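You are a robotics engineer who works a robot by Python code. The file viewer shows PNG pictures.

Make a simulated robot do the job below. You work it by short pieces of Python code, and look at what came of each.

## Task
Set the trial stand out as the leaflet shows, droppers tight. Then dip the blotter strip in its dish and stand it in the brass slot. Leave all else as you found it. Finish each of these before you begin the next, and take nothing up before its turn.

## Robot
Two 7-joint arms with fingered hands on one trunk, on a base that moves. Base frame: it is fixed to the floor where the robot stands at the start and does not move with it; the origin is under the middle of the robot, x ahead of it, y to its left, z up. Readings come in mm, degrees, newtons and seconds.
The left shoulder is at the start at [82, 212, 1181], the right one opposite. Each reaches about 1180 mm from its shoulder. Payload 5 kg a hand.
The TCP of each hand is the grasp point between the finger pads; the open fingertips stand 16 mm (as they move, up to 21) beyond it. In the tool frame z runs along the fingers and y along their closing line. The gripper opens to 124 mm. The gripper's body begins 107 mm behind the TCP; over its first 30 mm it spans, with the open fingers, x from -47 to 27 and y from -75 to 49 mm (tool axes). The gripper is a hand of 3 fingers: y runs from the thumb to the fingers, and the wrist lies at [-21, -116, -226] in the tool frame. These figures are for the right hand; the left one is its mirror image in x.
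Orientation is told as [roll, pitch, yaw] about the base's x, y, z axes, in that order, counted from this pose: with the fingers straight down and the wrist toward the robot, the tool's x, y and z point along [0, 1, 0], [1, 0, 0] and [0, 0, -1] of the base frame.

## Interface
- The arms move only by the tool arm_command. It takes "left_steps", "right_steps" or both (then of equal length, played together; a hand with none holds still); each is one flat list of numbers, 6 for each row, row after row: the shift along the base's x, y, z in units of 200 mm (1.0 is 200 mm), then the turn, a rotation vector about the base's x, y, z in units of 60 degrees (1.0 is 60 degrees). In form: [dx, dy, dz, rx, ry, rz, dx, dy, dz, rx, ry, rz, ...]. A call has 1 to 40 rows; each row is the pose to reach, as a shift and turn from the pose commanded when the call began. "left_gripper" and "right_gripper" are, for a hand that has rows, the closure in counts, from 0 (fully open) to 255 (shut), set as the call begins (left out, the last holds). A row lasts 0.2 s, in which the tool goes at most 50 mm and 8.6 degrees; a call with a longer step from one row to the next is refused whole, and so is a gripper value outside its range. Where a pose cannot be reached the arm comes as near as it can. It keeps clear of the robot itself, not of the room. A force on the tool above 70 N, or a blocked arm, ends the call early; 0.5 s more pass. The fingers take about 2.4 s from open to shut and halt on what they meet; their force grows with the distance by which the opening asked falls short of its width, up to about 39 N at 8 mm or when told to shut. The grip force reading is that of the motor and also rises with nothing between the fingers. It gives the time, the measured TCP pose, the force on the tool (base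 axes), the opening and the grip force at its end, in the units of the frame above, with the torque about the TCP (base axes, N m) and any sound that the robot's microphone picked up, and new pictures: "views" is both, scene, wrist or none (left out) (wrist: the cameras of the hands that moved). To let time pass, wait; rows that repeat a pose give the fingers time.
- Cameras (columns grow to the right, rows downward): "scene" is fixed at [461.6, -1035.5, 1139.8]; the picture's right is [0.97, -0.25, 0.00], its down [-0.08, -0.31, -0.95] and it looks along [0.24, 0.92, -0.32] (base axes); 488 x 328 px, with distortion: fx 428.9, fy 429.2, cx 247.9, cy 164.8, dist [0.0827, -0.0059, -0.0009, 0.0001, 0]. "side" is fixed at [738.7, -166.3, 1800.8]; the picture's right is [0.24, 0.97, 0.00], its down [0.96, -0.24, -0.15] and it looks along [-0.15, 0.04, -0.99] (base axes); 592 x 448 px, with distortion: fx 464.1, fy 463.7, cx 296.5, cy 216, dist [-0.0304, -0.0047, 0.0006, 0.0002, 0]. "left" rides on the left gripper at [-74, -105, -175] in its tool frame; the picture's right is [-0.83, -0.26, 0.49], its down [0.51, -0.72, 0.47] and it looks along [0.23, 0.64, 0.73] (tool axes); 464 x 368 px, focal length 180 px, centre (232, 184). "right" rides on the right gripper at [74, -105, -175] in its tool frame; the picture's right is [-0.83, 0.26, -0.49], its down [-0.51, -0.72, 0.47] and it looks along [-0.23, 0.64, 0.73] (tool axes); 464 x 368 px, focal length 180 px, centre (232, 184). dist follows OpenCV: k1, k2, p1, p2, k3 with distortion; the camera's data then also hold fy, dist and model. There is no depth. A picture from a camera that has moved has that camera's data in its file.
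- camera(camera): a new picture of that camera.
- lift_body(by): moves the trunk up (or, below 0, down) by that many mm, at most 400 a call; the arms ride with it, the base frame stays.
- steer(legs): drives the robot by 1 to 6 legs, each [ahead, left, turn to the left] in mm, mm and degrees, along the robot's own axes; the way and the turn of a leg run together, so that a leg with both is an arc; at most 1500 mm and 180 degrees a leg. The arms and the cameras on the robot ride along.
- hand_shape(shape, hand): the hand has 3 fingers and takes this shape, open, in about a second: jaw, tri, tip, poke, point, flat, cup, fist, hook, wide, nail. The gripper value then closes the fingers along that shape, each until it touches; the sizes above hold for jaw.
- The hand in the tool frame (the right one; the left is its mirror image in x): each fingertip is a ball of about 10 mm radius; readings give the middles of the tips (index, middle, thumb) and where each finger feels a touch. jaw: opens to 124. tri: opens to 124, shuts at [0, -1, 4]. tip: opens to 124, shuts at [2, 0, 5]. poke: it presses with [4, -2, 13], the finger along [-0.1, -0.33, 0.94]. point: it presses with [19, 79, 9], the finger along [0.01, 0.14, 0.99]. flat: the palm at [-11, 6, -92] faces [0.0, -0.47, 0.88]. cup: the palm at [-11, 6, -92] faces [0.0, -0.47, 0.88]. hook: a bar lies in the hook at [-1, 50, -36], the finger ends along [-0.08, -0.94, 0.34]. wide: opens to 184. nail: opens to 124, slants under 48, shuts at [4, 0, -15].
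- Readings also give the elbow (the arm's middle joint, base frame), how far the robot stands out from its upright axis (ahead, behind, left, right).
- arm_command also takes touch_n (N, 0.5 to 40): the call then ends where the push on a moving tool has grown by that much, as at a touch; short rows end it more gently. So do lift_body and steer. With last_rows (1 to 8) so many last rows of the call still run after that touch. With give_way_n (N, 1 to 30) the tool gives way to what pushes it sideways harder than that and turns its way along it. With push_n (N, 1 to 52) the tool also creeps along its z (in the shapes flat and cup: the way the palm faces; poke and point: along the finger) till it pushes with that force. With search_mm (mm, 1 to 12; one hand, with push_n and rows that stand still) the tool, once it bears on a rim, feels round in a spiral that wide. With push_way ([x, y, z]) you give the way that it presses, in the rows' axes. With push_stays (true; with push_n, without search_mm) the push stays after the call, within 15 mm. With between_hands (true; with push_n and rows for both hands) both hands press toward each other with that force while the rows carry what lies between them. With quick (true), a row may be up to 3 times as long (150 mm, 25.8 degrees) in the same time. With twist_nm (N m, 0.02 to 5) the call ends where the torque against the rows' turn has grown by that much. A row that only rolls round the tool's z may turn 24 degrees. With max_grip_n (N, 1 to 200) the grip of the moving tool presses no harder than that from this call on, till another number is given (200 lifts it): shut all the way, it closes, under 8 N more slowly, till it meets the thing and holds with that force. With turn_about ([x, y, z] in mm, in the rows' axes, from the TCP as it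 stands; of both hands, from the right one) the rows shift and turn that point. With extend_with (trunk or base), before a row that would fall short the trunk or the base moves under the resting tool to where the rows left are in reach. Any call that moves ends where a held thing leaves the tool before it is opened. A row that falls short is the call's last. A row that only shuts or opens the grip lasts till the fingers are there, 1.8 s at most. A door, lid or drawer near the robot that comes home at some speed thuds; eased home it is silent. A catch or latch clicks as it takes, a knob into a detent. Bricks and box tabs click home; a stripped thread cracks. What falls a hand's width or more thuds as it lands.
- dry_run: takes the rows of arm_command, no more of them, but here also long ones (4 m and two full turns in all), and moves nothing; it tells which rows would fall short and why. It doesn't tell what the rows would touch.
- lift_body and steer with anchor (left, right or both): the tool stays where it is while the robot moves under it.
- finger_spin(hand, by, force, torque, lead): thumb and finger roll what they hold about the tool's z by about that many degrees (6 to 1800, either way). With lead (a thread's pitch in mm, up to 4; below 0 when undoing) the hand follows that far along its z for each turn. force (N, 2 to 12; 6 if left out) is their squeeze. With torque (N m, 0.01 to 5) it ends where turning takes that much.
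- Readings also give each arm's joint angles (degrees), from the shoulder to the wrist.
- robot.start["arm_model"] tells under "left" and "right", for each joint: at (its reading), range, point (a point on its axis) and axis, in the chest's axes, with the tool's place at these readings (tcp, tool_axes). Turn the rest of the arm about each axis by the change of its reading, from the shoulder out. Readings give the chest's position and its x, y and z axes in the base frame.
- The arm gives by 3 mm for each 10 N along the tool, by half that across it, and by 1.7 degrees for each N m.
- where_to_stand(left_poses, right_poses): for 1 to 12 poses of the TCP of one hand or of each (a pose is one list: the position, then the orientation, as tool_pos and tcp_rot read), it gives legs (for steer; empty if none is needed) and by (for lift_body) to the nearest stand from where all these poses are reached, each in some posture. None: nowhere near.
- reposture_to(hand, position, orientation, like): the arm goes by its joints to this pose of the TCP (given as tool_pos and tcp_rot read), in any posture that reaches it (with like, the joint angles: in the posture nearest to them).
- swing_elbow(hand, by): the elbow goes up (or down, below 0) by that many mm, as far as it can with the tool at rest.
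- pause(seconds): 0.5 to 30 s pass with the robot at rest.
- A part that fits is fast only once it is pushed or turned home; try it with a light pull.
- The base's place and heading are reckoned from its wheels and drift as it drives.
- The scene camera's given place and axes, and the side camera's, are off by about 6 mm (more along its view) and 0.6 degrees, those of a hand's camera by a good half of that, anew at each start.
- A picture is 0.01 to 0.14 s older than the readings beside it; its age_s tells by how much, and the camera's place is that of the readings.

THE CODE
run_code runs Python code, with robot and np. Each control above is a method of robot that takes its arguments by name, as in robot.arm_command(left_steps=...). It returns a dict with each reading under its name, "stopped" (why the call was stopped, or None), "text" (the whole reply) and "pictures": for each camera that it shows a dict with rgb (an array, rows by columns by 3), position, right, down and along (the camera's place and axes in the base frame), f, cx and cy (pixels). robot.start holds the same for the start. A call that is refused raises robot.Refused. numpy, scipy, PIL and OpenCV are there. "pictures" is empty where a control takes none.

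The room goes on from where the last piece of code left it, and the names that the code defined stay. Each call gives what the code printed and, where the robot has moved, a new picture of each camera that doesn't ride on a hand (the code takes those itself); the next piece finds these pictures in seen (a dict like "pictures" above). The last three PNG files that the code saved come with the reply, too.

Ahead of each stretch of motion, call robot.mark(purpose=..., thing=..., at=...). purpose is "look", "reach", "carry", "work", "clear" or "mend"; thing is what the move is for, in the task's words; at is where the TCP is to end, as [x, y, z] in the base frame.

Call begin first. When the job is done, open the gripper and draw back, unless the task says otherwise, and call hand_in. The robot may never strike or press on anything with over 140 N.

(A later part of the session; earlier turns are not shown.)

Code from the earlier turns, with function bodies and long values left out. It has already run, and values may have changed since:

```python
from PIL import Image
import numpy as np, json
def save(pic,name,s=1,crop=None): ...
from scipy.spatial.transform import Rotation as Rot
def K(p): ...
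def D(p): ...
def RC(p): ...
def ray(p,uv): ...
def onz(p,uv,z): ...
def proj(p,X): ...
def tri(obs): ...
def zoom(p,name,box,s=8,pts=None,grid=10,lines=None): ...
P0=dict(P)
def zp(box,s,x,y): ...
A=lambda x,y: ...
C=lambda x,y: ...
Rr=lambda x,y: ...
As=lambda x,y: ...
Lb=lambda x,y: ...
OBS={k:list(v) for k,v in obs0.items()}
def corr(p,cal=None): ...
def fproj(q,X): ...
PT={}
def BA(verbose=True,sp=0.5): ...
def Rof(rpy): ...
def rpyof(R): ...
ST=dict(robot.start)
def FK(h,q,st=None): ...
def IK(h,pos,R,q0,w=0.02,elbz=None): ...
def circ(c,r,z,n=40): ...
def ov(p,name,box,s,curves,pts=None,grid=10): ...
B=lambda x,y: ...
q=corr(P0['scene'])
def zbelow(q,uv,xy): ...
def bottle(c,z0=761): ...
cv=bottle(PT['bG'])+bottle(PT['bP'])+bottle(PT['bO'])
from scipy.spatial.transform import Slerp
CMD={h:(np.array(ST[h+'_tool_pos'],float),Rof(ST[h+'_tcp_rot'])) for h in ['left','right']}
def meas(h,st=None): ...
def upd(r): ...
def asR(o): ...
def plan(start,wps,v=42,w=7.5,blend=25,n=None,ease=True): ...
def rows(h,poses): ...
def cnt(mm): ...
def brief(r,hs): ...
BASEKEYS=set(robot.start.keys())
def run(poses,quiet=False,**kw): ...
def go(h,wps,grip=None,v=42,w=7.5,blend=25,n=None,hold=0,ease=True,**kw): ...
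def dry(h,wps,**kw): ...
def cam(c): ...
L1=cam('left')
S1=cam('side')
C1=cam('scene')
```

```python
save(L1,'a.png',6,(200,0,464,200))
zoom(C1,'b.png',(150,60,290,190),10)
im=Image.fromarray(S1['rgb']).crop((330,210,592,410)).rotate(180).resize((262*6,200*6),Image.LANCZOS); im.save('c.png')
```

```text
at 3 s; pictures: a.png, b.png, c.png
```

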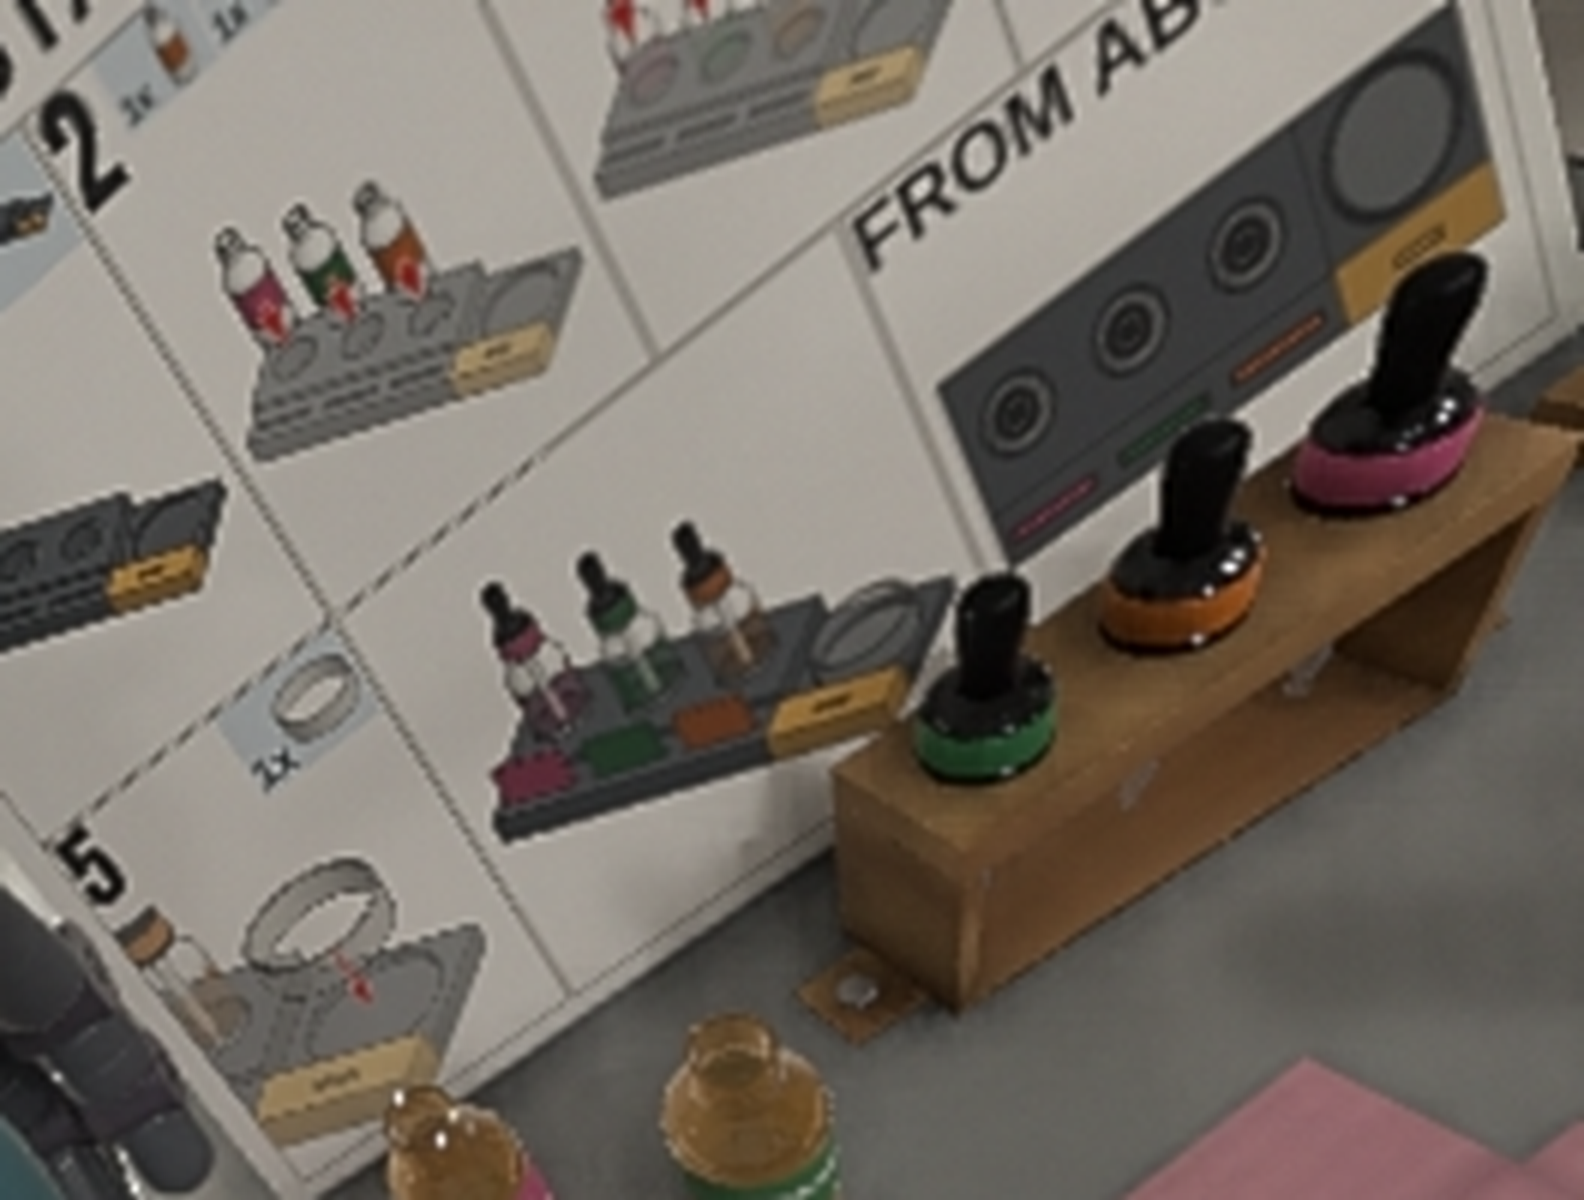

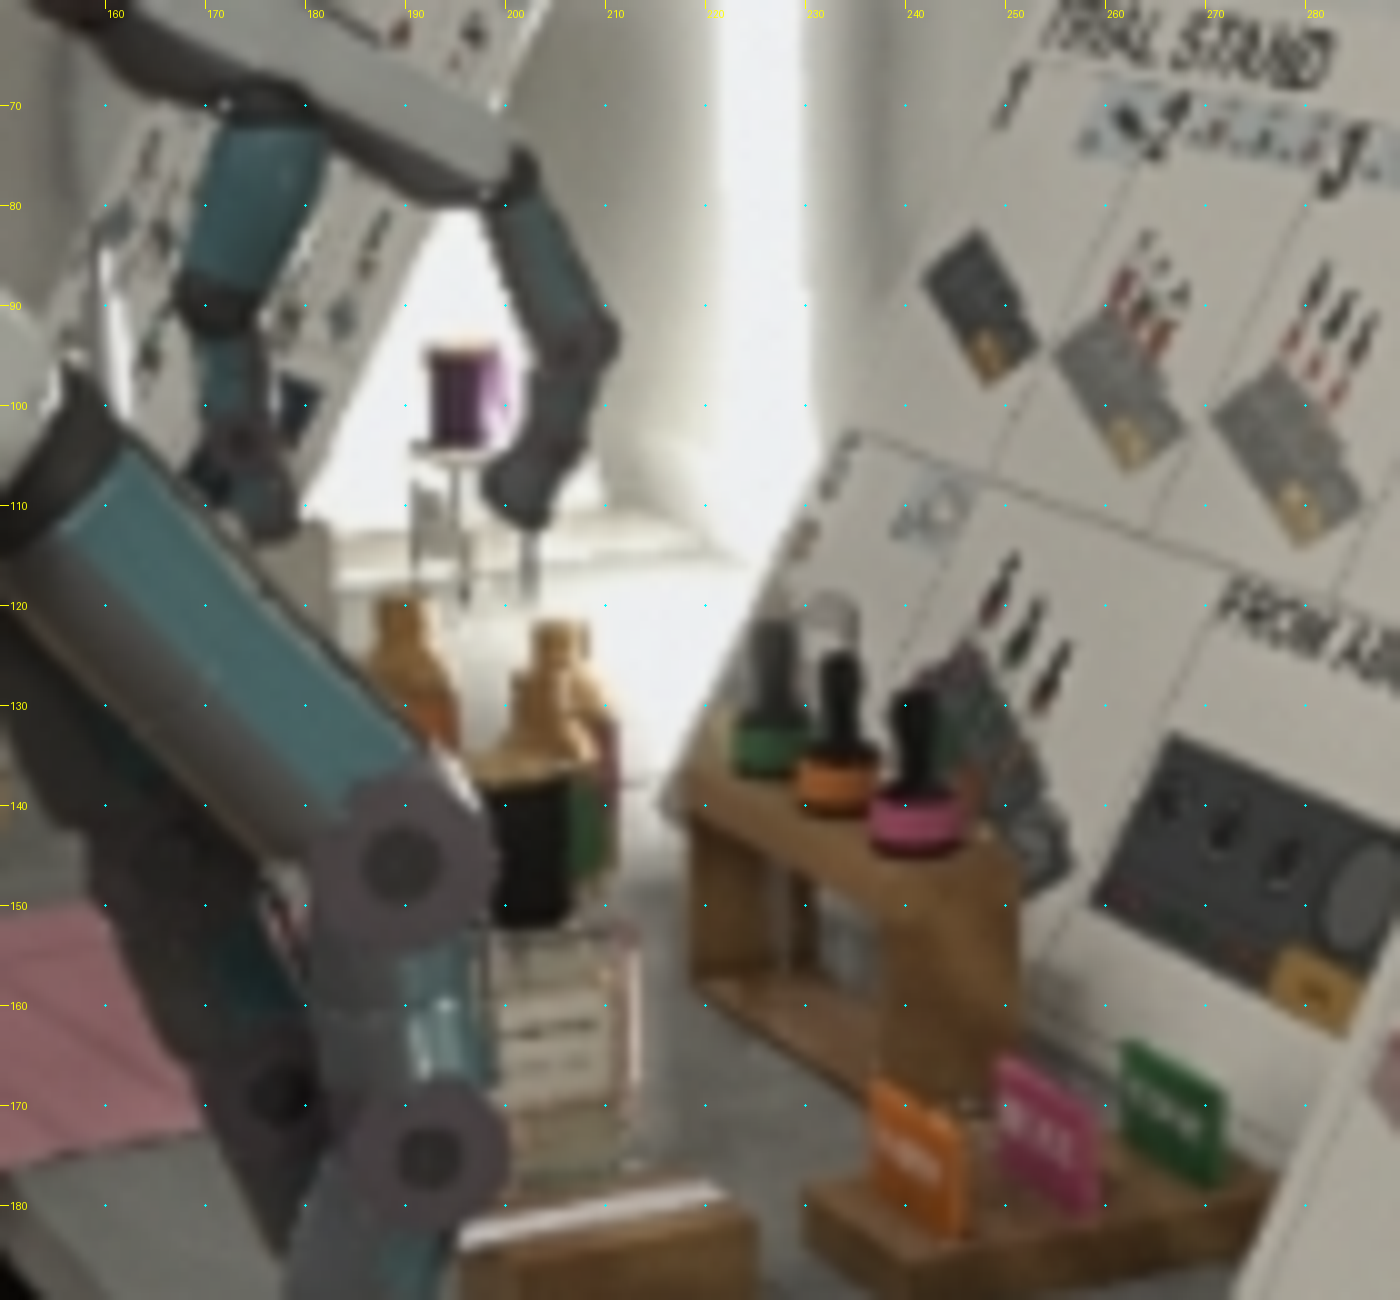

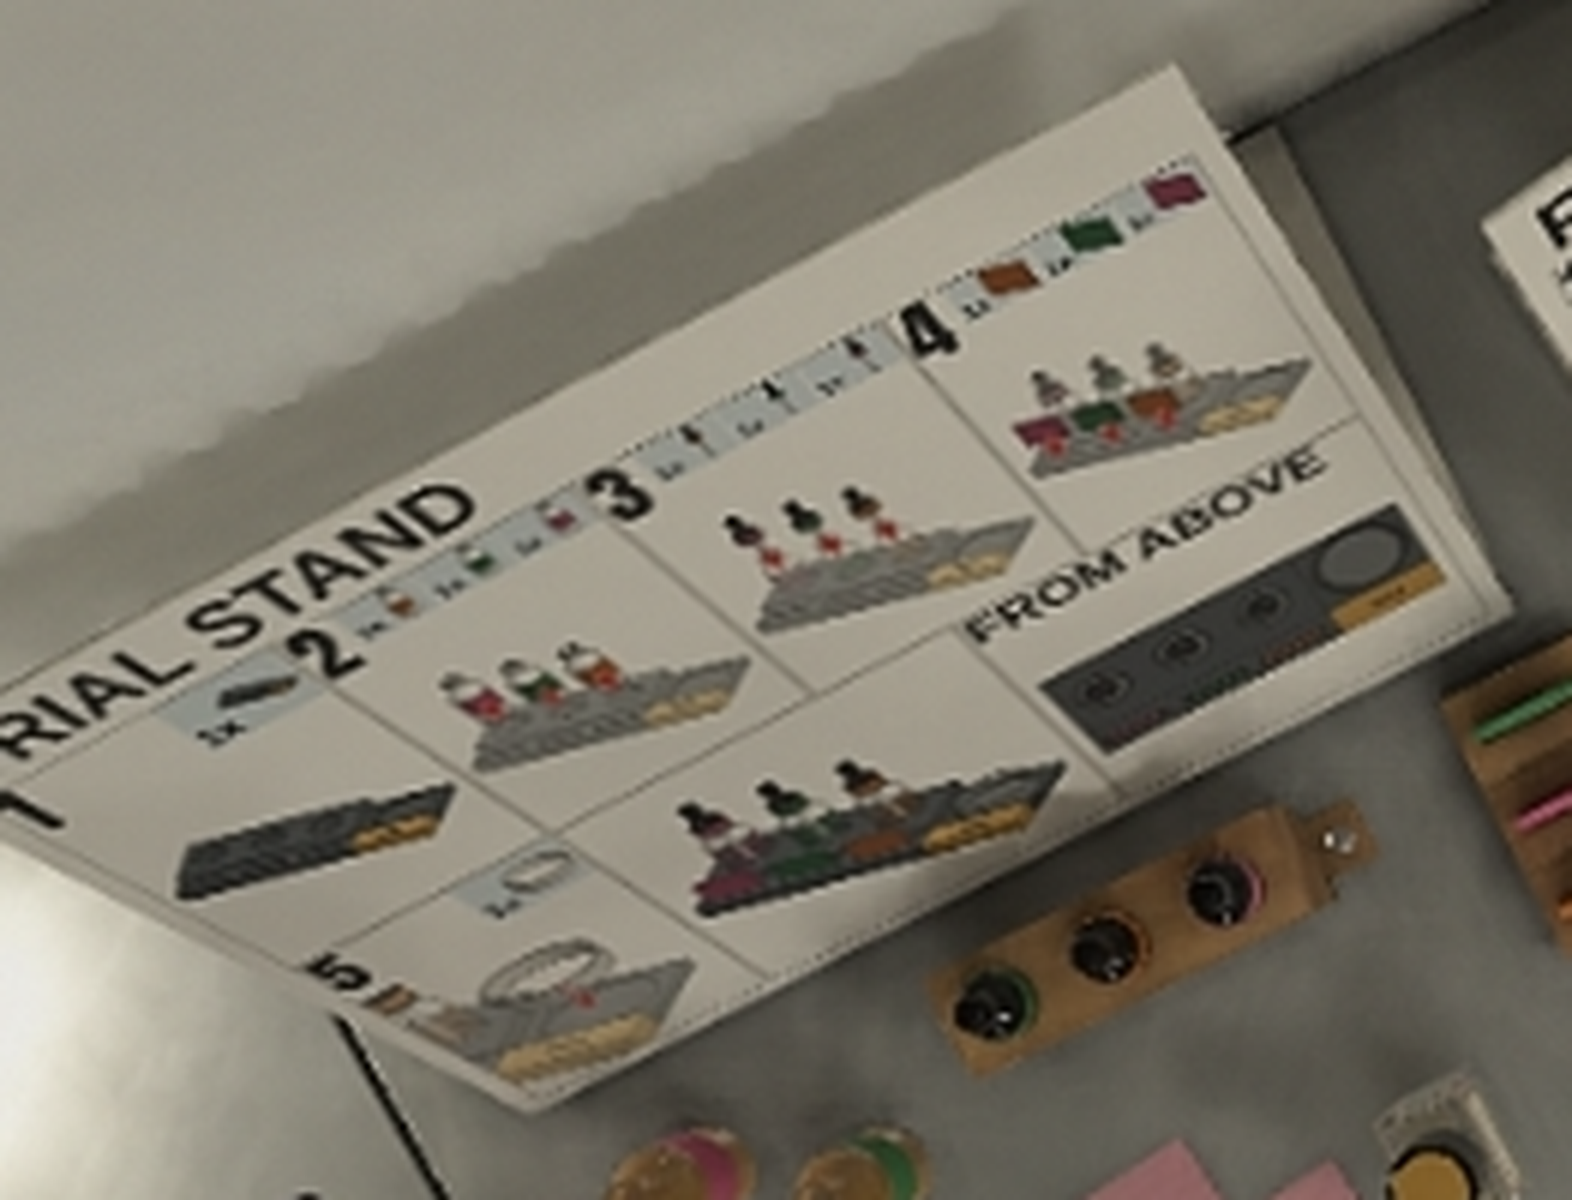

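```python
La=lambda x,y:(L1,zp((225,155),11,x,y)); Lc=lambda x,y:(L1,zp((320,30),9,x,y)); Sc=lambda x,y:(S1,zp((335,185),11,x,y))
OBS['tc2'].append(La(260,521)); OBS['bP'].append(La(492,345)); OBS['bG'].append(La(1065,207)); OBS['bO'].append(La(205,783))
OBS['cartA']=[Sc(665,390),Lb(1053,802),Lc(880,1313)]
OBS['cartC']=[Sc(555,241),Lb(1170,1020)]
OBS['rkFL']=[Sc(1040,500),Lb(638,657),Lc(365,1000)]
OBS['rkBL']=[Sc(1137,680),Lc(166,882)]
OBS['rkFR']=[Sc(410,810),Lc(1294,388)]
OBS['screw']=[Sc(368,932),Lb(1258,185),Rr(290,305)]
OBS['dG'].append(Lc(412,622)); OBS['dO']+= [Lc(735,390),Sc(832,724)]
OBS['dP']=[Lc(1085,142),Sc(618,832),(P0['scene'],zp((170,100),11,787,328))]
OBS['numF']=[(L1,(339.0,37.0))]
del OBS['numF']
BA()
def bottle(c,z0=761): return [circ(c,16.7,z0),circ(c,16.7,z0+22),circ(c,16.7,z0+50),circ(c,8.8,z0+65),circ(c,8.8,z0+79)]
ov(L1,'a.png',(225,155,355,265),11,bottle(PT['bO'])+bottle(PT['bG'])+bottle(PT['bP']),grid=0)
def dropper(c,z0=824): return [circ(c,12,z0),circ(c,12,z0+16),circ(c,5.5,z0+16),circ(c,6,z0+44),circ(c,3,z0-50)]
cv=dropper(PT['dG'])+dropper(PT['dO'])+dropper(PT['dP'])
ov(L1,'b.png',(320,30,464,185),9,cv,grid=0)
ov(C1,'c.png',(205,110,265,175),18,cv,grid=0)
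```

```text
wP [ 695.6 -304.5  785.2] [('si', -0.1, 0.0), ('sc', -0.0, 0.1), ('ri', -0.0, -0.1)]
wG [ 701.3 -364.3  785.5] [('si', -0.0, -0.1), ('sc', 0.1, 0.0), ('ri', -0.0, -0.0)]
wO [ 707.5 -423.5  785.3] [('si', -0.1, -0.0), ('sc', 0.1, -0.0), ('ri', -0.2, 0.0)]
sP [ 643.5 -309.4  779.2] [('si', -0.1, -0.1), ('sc', 0.2, 0.1), ('ri', -0.1, -0.1)]
sG [ 649.7 -369.8  779.4] [('si', -0.3, -0.0), ('sc', 0.1, 0.0), ('ri', -0.3, -0.1)]
sO [ 655.9 -429.2  779.1] [('si', -0.1, 0.2), ('sc', -0.1, 0.0), ('ri', -0.1, -0.0)]
sB [ 662.6 -500.9  780. ] [('si', 0.1, -0.0), ('sc', 0.1, -0.1), ('ri', -0.0, 0.3)]
bc1 [ 652.6 -541.3  780.3] [('si', -0.1, 0.1), ('sc', -0.1, 0.0), ('ri', -0.0, -0.1)]
bc2 [ 682.8 -538.   780.2] [('si', -0.2, 0.1), ('sc', 0.0, -0.1), ('ri', -0.3, 0.2)]
bc3 [ 645.3 -463.8  780.1] [('si', -0.0, -0.0), ('sc', 0.1, -0.0), ('ri', -0.1, 0.0)]
topc [ 746.3 -453.1  786.5] [('si', 0.2, -0.3), ('sc', 0.1, 0.0), ('ri', 0.3, -0.1)]
lowc [ 754.6 -530.9  773.4] [('si', 0.1, 0.2), ('sc', -0.1, -0.0), ('ri', 0.1, 0.2)]
rk1 [ 688.9 -128.8  772.7] [('si', 0.1, -0.3), ('sc', -0.1, -0.4), ('le', -0.1, -0.4), ('ri', -0.2, 0.7)]
rk2 [675.3 -70.1 773.8] [('si', -0.6, -0.5), ('sc', -0.2, 0.1), ('le', -0.4, -0.4), ('ri', -0.1, 0.1)]
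rk3 [778.9 -48.1 774.1] [('si', 0.1, -0.0), ('le', 0.1, -0.1)]
rk4 [ 791.6 -106.7  773.8] [('si', -0.1, 0.0), ('le', -0.0, 0.2), ('ri', 0.2, -0.1)]
bl1 [ 595.7 -137.9  786.5] [('si', 0.3, -0.1), ('sc', -0.5, -0.2), ('le', 0.1, -0.3), ('ri', -0.1, 0.2)]
bl2 [ 654.  -125.5  788.6] [('si', 0.1, -0.9), ('sc', 0.3, -0.1), ('le', -0.1, 0.1), ('ri', 0.3, -0.0)]
bl3 [645.6 -87.2 789. ] [('si', -0.1, -0.1), ('le', -0.1, 0.2), ('ri', 0.2, -0.1)]
bl4 [586.9 -99.7 786.7] [('si', 0.1, 0.4), ('le', 0.1, 0.1), ('ri', -0.1, 0.0)]
st1 [ 649.  -112.9  788.8] [('si', 0.0, -0.2), ('le', -0.0, -0.0), ('ri', 0.1, -0.0)]
st2 [ 646.6 -100.9  789.5] [('si', -0.1, -0.1), ('le', -0.0, -0.0), ('ri', -0.0, 0.0)]
st3 [ 565.3 -130.4  787.4] [('si', 0.2, 0.1), ('le', 0.0, 0.1), ('ri', 0.1, -0.0)]
pc [ 747.8 -172.9  765.2] [('si', 0.2, 0.2), ('sc', -0.3, -0.1), ('le', 0.0, -0.1), ('ri', 0.1, 0.1)]
tc [803.8 -83.6 766. ] [('si', -0.1, 0.0), ('le', -0.1, 0.0)]
cO [699.4 -95.6 802.2] [('si', 0.3, 0.2), ('sc', 0.2, 0.3), ('le', 0.2, 0.5), ('ri', 0.3, -0.5)]
cP [733.1 -88.8 802.6] [('si', 0.1, 0.0), ('sc', -0.1, 0.4), ('le', 0.2, -0.1), ('ri', -0.0, -0.3)]
cG [767.2 -81.6 801.9] [('si', 0.5, -0.1), ('sc', -0.1, 0.0), ('le', 0.2, -0.1), ('ri', 0.1, -0.0)]
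perf [617.1 -14.6 871.6] [('si', -0.2, 0.0), ('sc', -1.3, -0.0), ('le', -0.1, -0.2)]
tc2 [716.8 328.2 765.8] [('si', -0.2, 0.3), ('le', 0.4, 0.3), ('sc', -0.2, -0.2), ('le', -0.5, -0.2)]
bP [677.8 267.3 841.5] [('si', 0.2, -0.5), ('le', 0.2, -0.1), ('le', 0.0, -0.1)]
bG [661.  201.7 841.4] [('si', 0.3, -0.1), ('le', -0.3, -0.5), ('le', 0.4, 0.3)]
bO [636.8 319.5 840.6] [('si', 0.2, 0.1), ('sc', 0.8, -0.6), ('le', 0.3, 0.4)]
dG [713.6 121.3 868.2] [('si', -0.2, 0.7), ('le', -0.7, 0.3), ('sc', 0.2, 0.4), ('le', 0.2, 0.1)]
dO [723.2  77.6 868.2] [('le', -0.4, 0.1), ('sc', 0.5, 0.2), ('le', 0.1, 0.1), ('si', -0.3, -0.0)]
cartA [646.7  91.3 762.1] [('si', -0.1, 0.2), ('le', 0.3, 0.5), ('le', -0.3, -0.3)]
cartC [611.   77.8 763. ] [('si', 0.0, 0.1), ('le', 0.0, 0.0)]
rkFL [690.3 139.6 828.3] [('si', -0.2, -0.3), ('le', -0.2, -0.3), ('le', 0.0, 0.1)]
rkBL [728.6 147.7 827.3] [('si', -0.3, -0.1), ('le', -0.2, -0.1)]
rkFR [719.    6.7 823.4] [('si', 0.3, 0.3), ('le', 0.2, 0.1)]
screw [739.8   1.3 763.2] [('si', 0.0, 0.5), ('le', 0.2, 0.1), ('ri', -0.2, -0.0)]
dP [732.2  33.9 868.5] [('le', -0.1, -0.1), ('si', -0.2, -0.2), ('sc', 0.0, 0.0)]
scene [ 2.22 -1.64  3.85  0.29  0.5   0.57]
side [ 1.12 -0.21 -5.34 -0.01  0.16  0.39]
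left [-0.65  0.77 -3.92  0.05 -0.02  0.23]
right [-0.23  0.87  5.29 -0.21  0.05  0.55]
at 3 s; pictures: a.png, b.png, c.png
```

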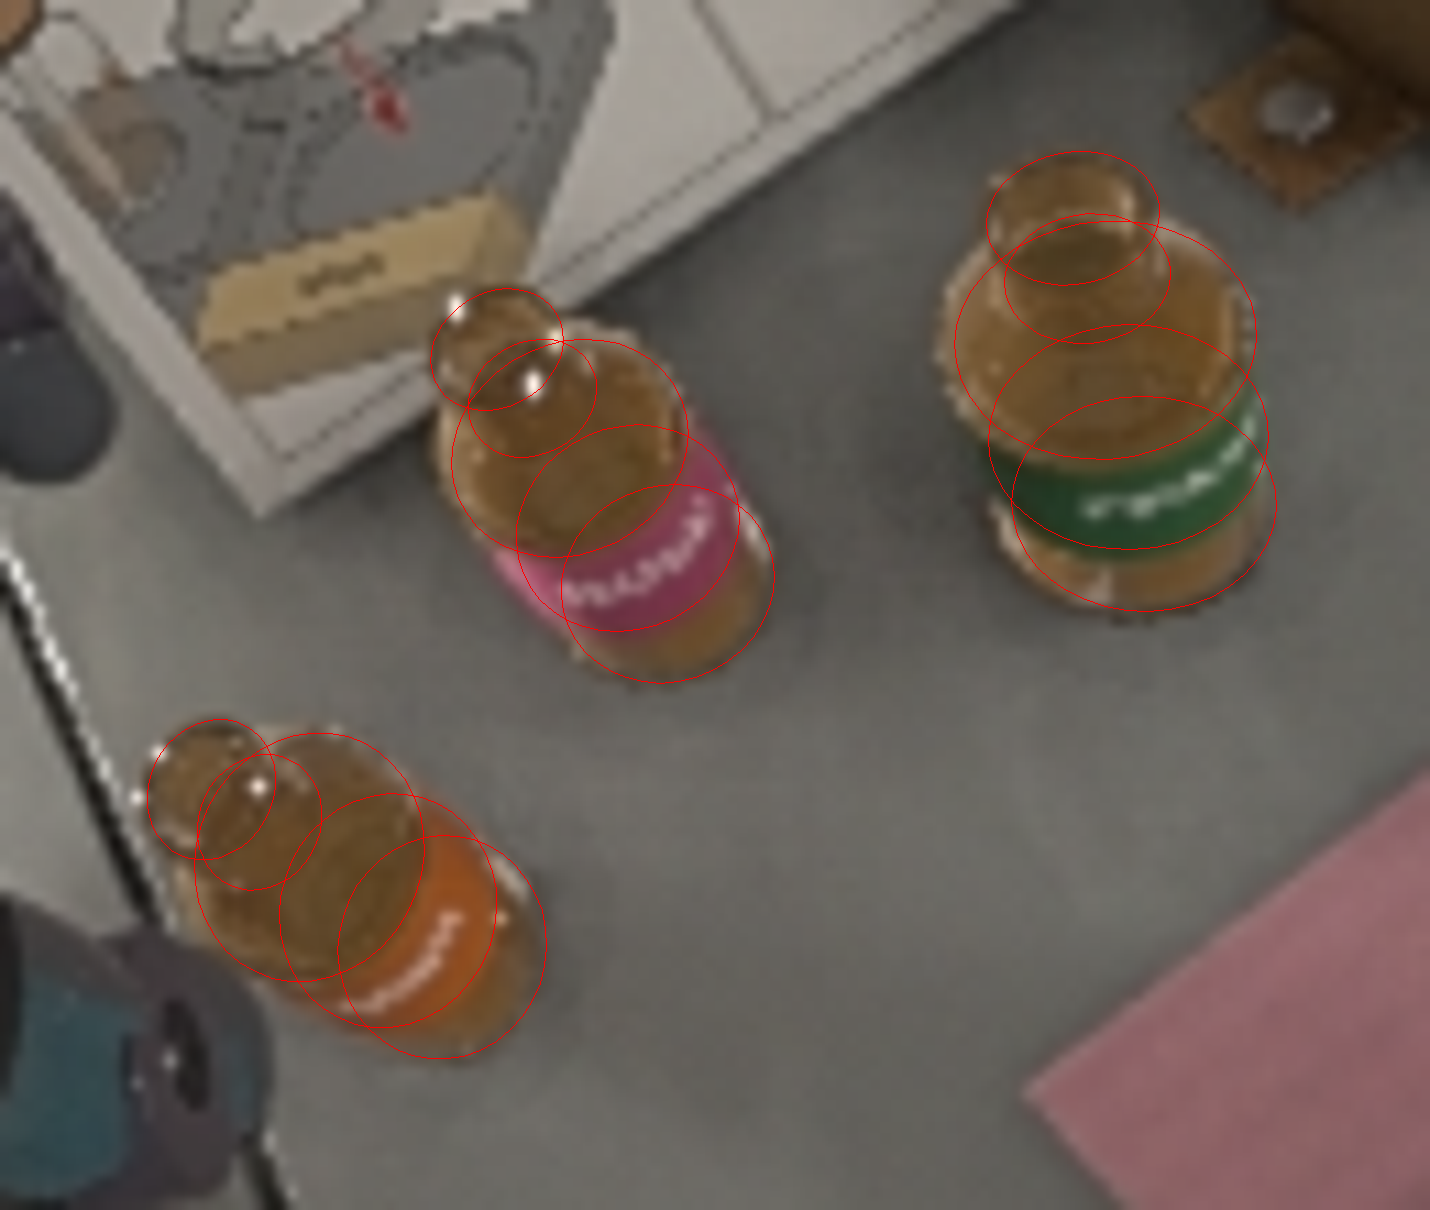

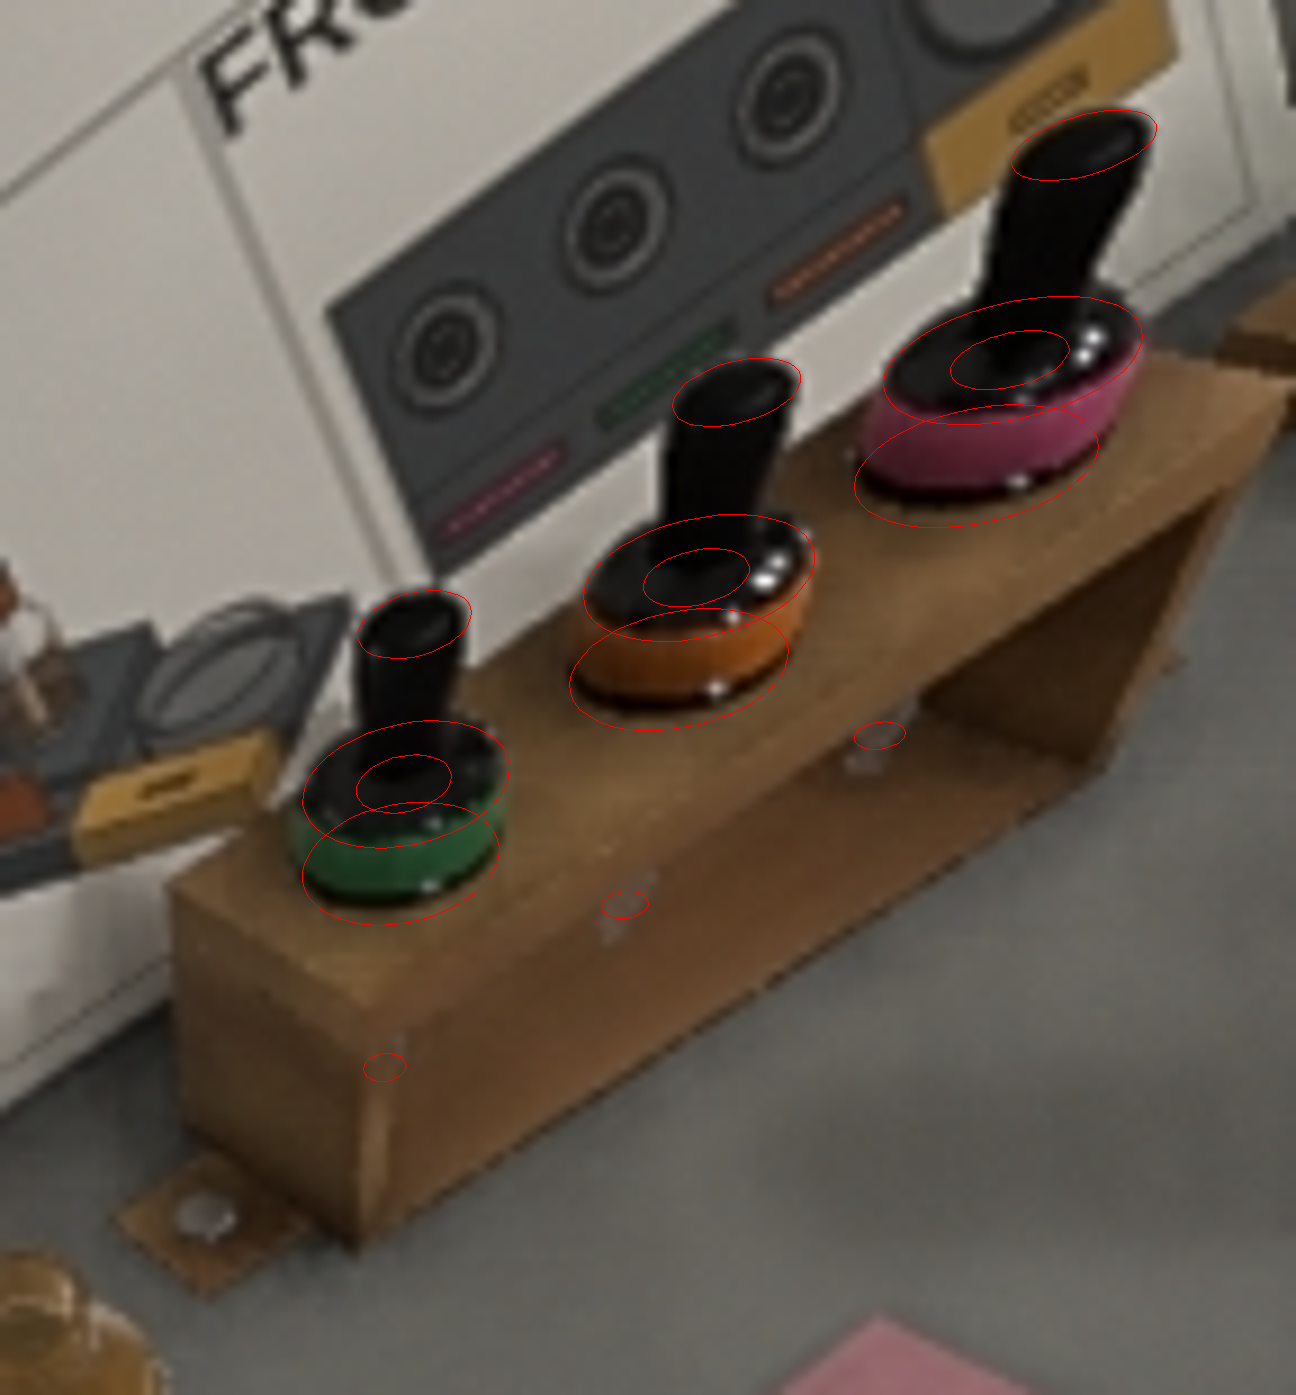

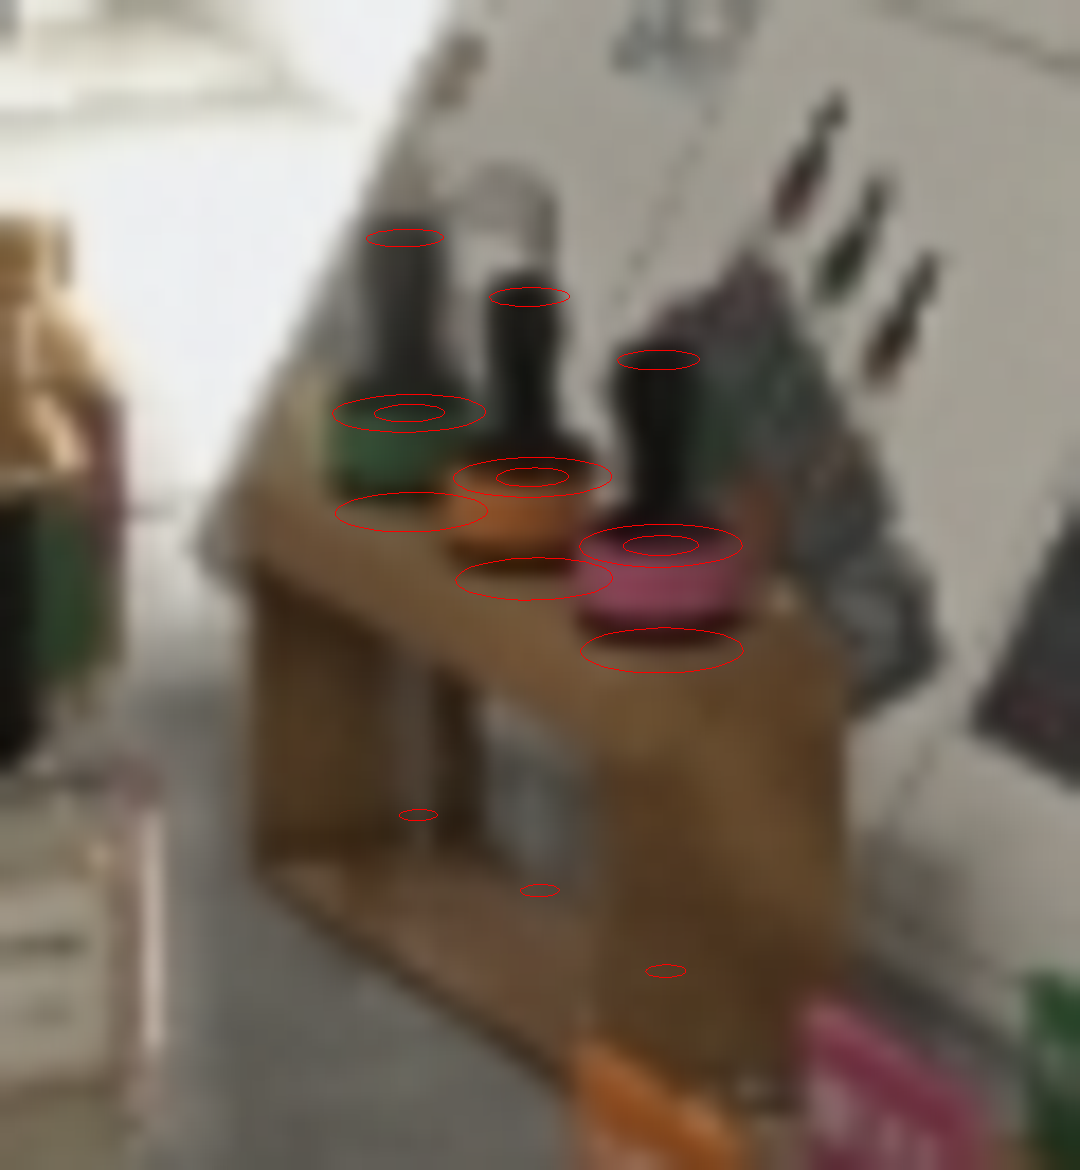

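```python
Rb=Rof([0,0,6]); offb=np.array([3.2,1.4,0])
def tcp_for(c,z,R=Rb,off=offb):
    p=np.array([c[0],c[1],z],float)-R@off; return p
g=tcp_for([636.3,320.0],809)
robot.mark(purpose='reach',thing='orange bottle',at=g.tolist())
r=go('left',[(g+[0,0,35],Rb),(g,Rb)],v=30)
r=go('left',[(g,Rb)],grip=255,max_grip_n=15)
L2=cam('left')
ov(L2,'a.png',(150,140,330,290),7,bottle([636.3,320],762),grid=0)
```

```text
t 4.1 stopped: None
  left [634.8, 317.0, 809.0] [-0.4, 0.1, 6.1] F [0.5, 0.1, 0.9] T [0.01, -0.01, 0.02] gap 58.4 gf 0.0 
    tips [[-8.5, 40.1, 5.6], [15.0, 39.1, 4.9], [0.1, -40.0, 3.3]] q [40.3, 38.1, -5.7, 127.3, 26.7, -92.1, 30.8] el [176.9, 502.8, 810.6]
  | left joints allow a turn about the tool's z of: [230.0, -40.0]
t 6.0 stopped: None
  left [634.7, 316.9, 809.4] [-0.4, 0.0, 6.1] F [0.4, 0.0, 0.8] T [0.01, -0.01, -0.05] gap 22.6 gf 10.3 
    tips [[-9.0, 20.1, 5.2], [15.5, 18.3, 4.1], [0.5, -26.0, 3.5]] q [40.3, 38.1, -5.7, 127.3, 26.7, -92.1, 30.8] el [176.9, 502.8, 810.6]
  | left_mean force: [-0.11, -0.04, 0.0]
  | left_touch: [[-5.1, 14.5, 5.6], [10.2, 12.5, 5.0], [0.7, -17.5, 4.1]]
  | right_mean force: [0.1, -0.03, 0.16]
  | left joints allow a turn about the tool's z of: [230.0, -40.0]
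at 6 s; pictures: scene, side, a.png
```

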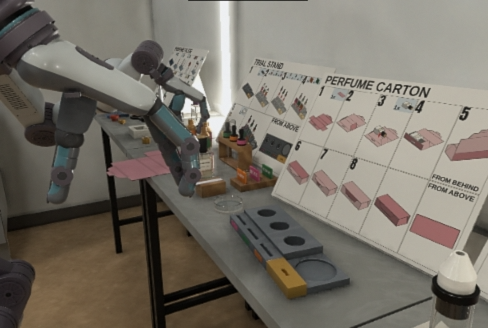

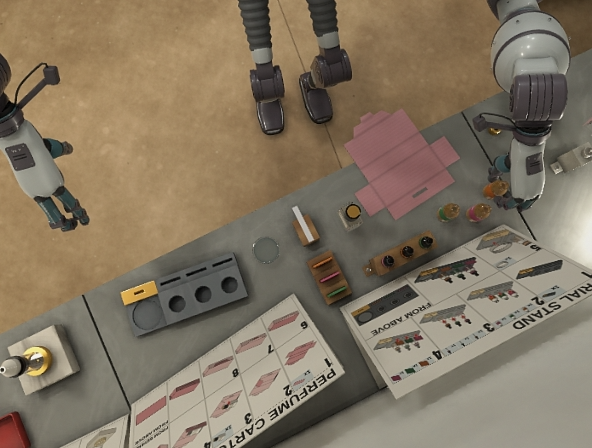

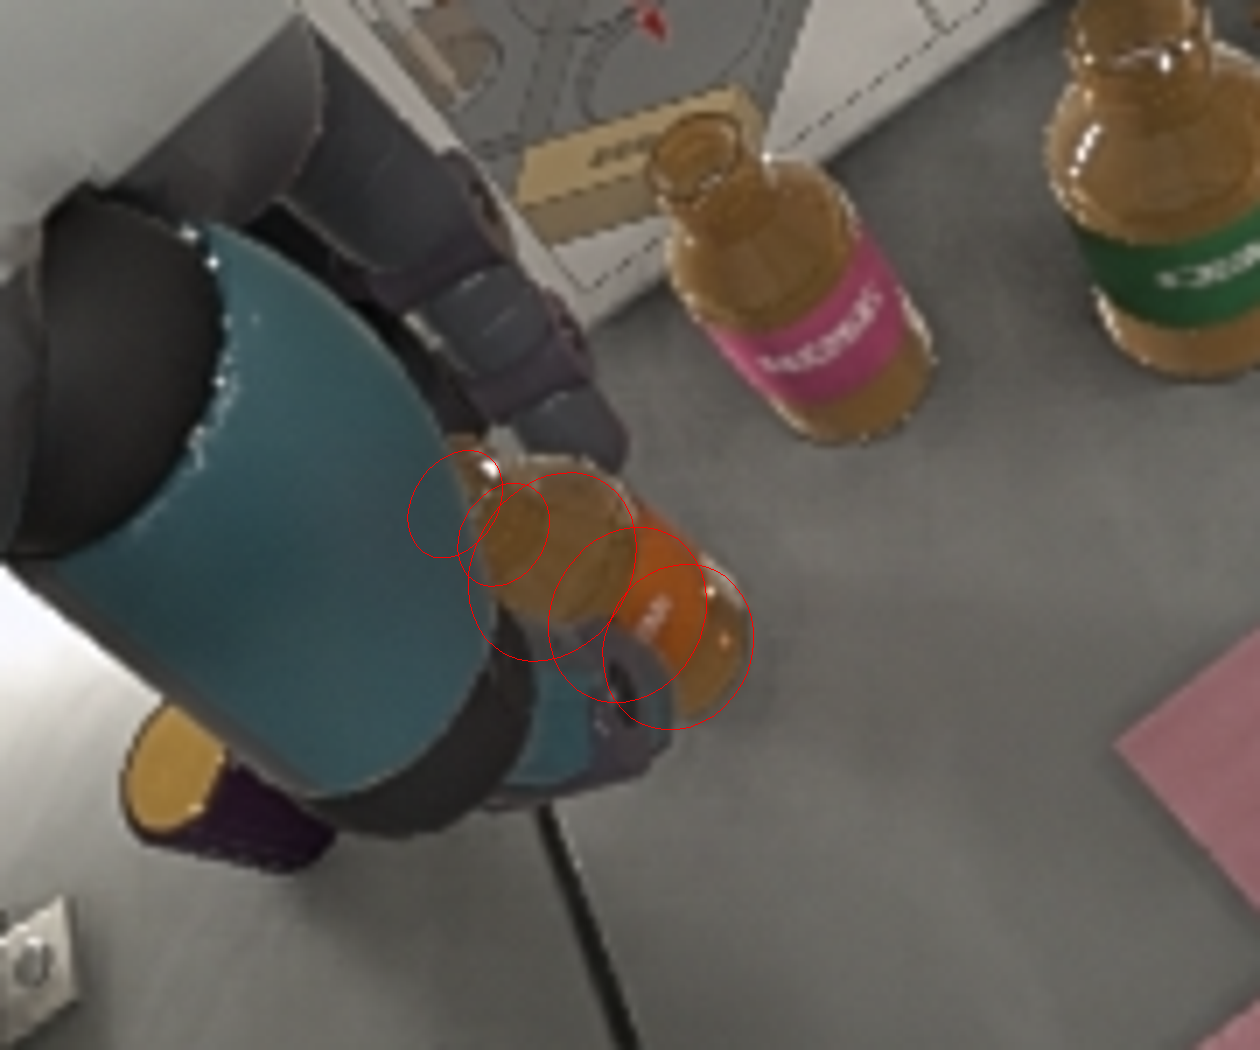

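```python
def touch_center(t):
    t=np.array(t)[:,:2]; A=2*(t[1:]-t[0]); b=(t[1:]**2).sum(1)-(t[0]**2).sum(); c=np.linalg.solve(A,b); return c,np.linalg.norm(t[0]-c)
print(touch_center(r['left_touch']))
G2=meas('left')
offb=np.array([0.7,-1.0,0])
t=tcp_for(PT['wO']+[-2,-1.5,0],841,off=offb)
robot.mark(purpose='carry',thing='orange bottle',at=tcp_for(PT['wO'],812,off=offb).tolist())
r=go('left',[(g+[0,0,115],Rb),([660,150,950],Rb),([680,-150,950],Rb),(t+[0,0,50],Rb),(t,Rb)],v=44,blend=35,hold=1)
L3=cam('left'); S3=cam('side'); C3=cam('scene'); R3=cam('right')
def held_bottle(off,below=47):
    p,R=meas('left'); c=p+R@(np.array(off)+[0,0,below]); return c
c=held_bottle(offb); print(c)
cv=bottle(c,c[2])+[circ(PT[k],18.3,785.5) for k in('wO','wG','wP')]
ov(L3,'a.png',(170,130,330,290),8,cv,grid=10)
ov(C3,'b.png',(230,140,350,270),10,cv,grid=10)
ov(R3,'c.png',(130,70,240,170),12,cv,grid=10)
```

```text
(array([ 0.65690377, -0.98218619]), np.float64(16.51787002811458))
t 11.0 stopped: None
  left [706.7, -426.5, 842.5] [-0.3, 0.1, 6.1] F [0.9, 0.3, -1.5] T [0.04, 0.02, 0.01] gap 19.8 gf 15.4 
    tips [[-9.0, 20.1, 5.2], [15.1, 16.6, 4.7], [-0.4, -24.7, 3.9]] q [108.7, -19.2, -90.2, 65.0, 40.8, -89.0, 91.4] el [511.3, 21.7, 1084.4]
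  | left_touch: [[-6.1, 14.6, 4.7], [9.8, 11.8, 4.8], [-0.1, -17.0, 4.1]]
  | left joints allow a turn about the tool's z of: [130.0, -10.0]
[ 705.57585908 -426.16365126  795.49879601]
at 11 s; pictures: scene, side, a.png, b.png, c.png
```

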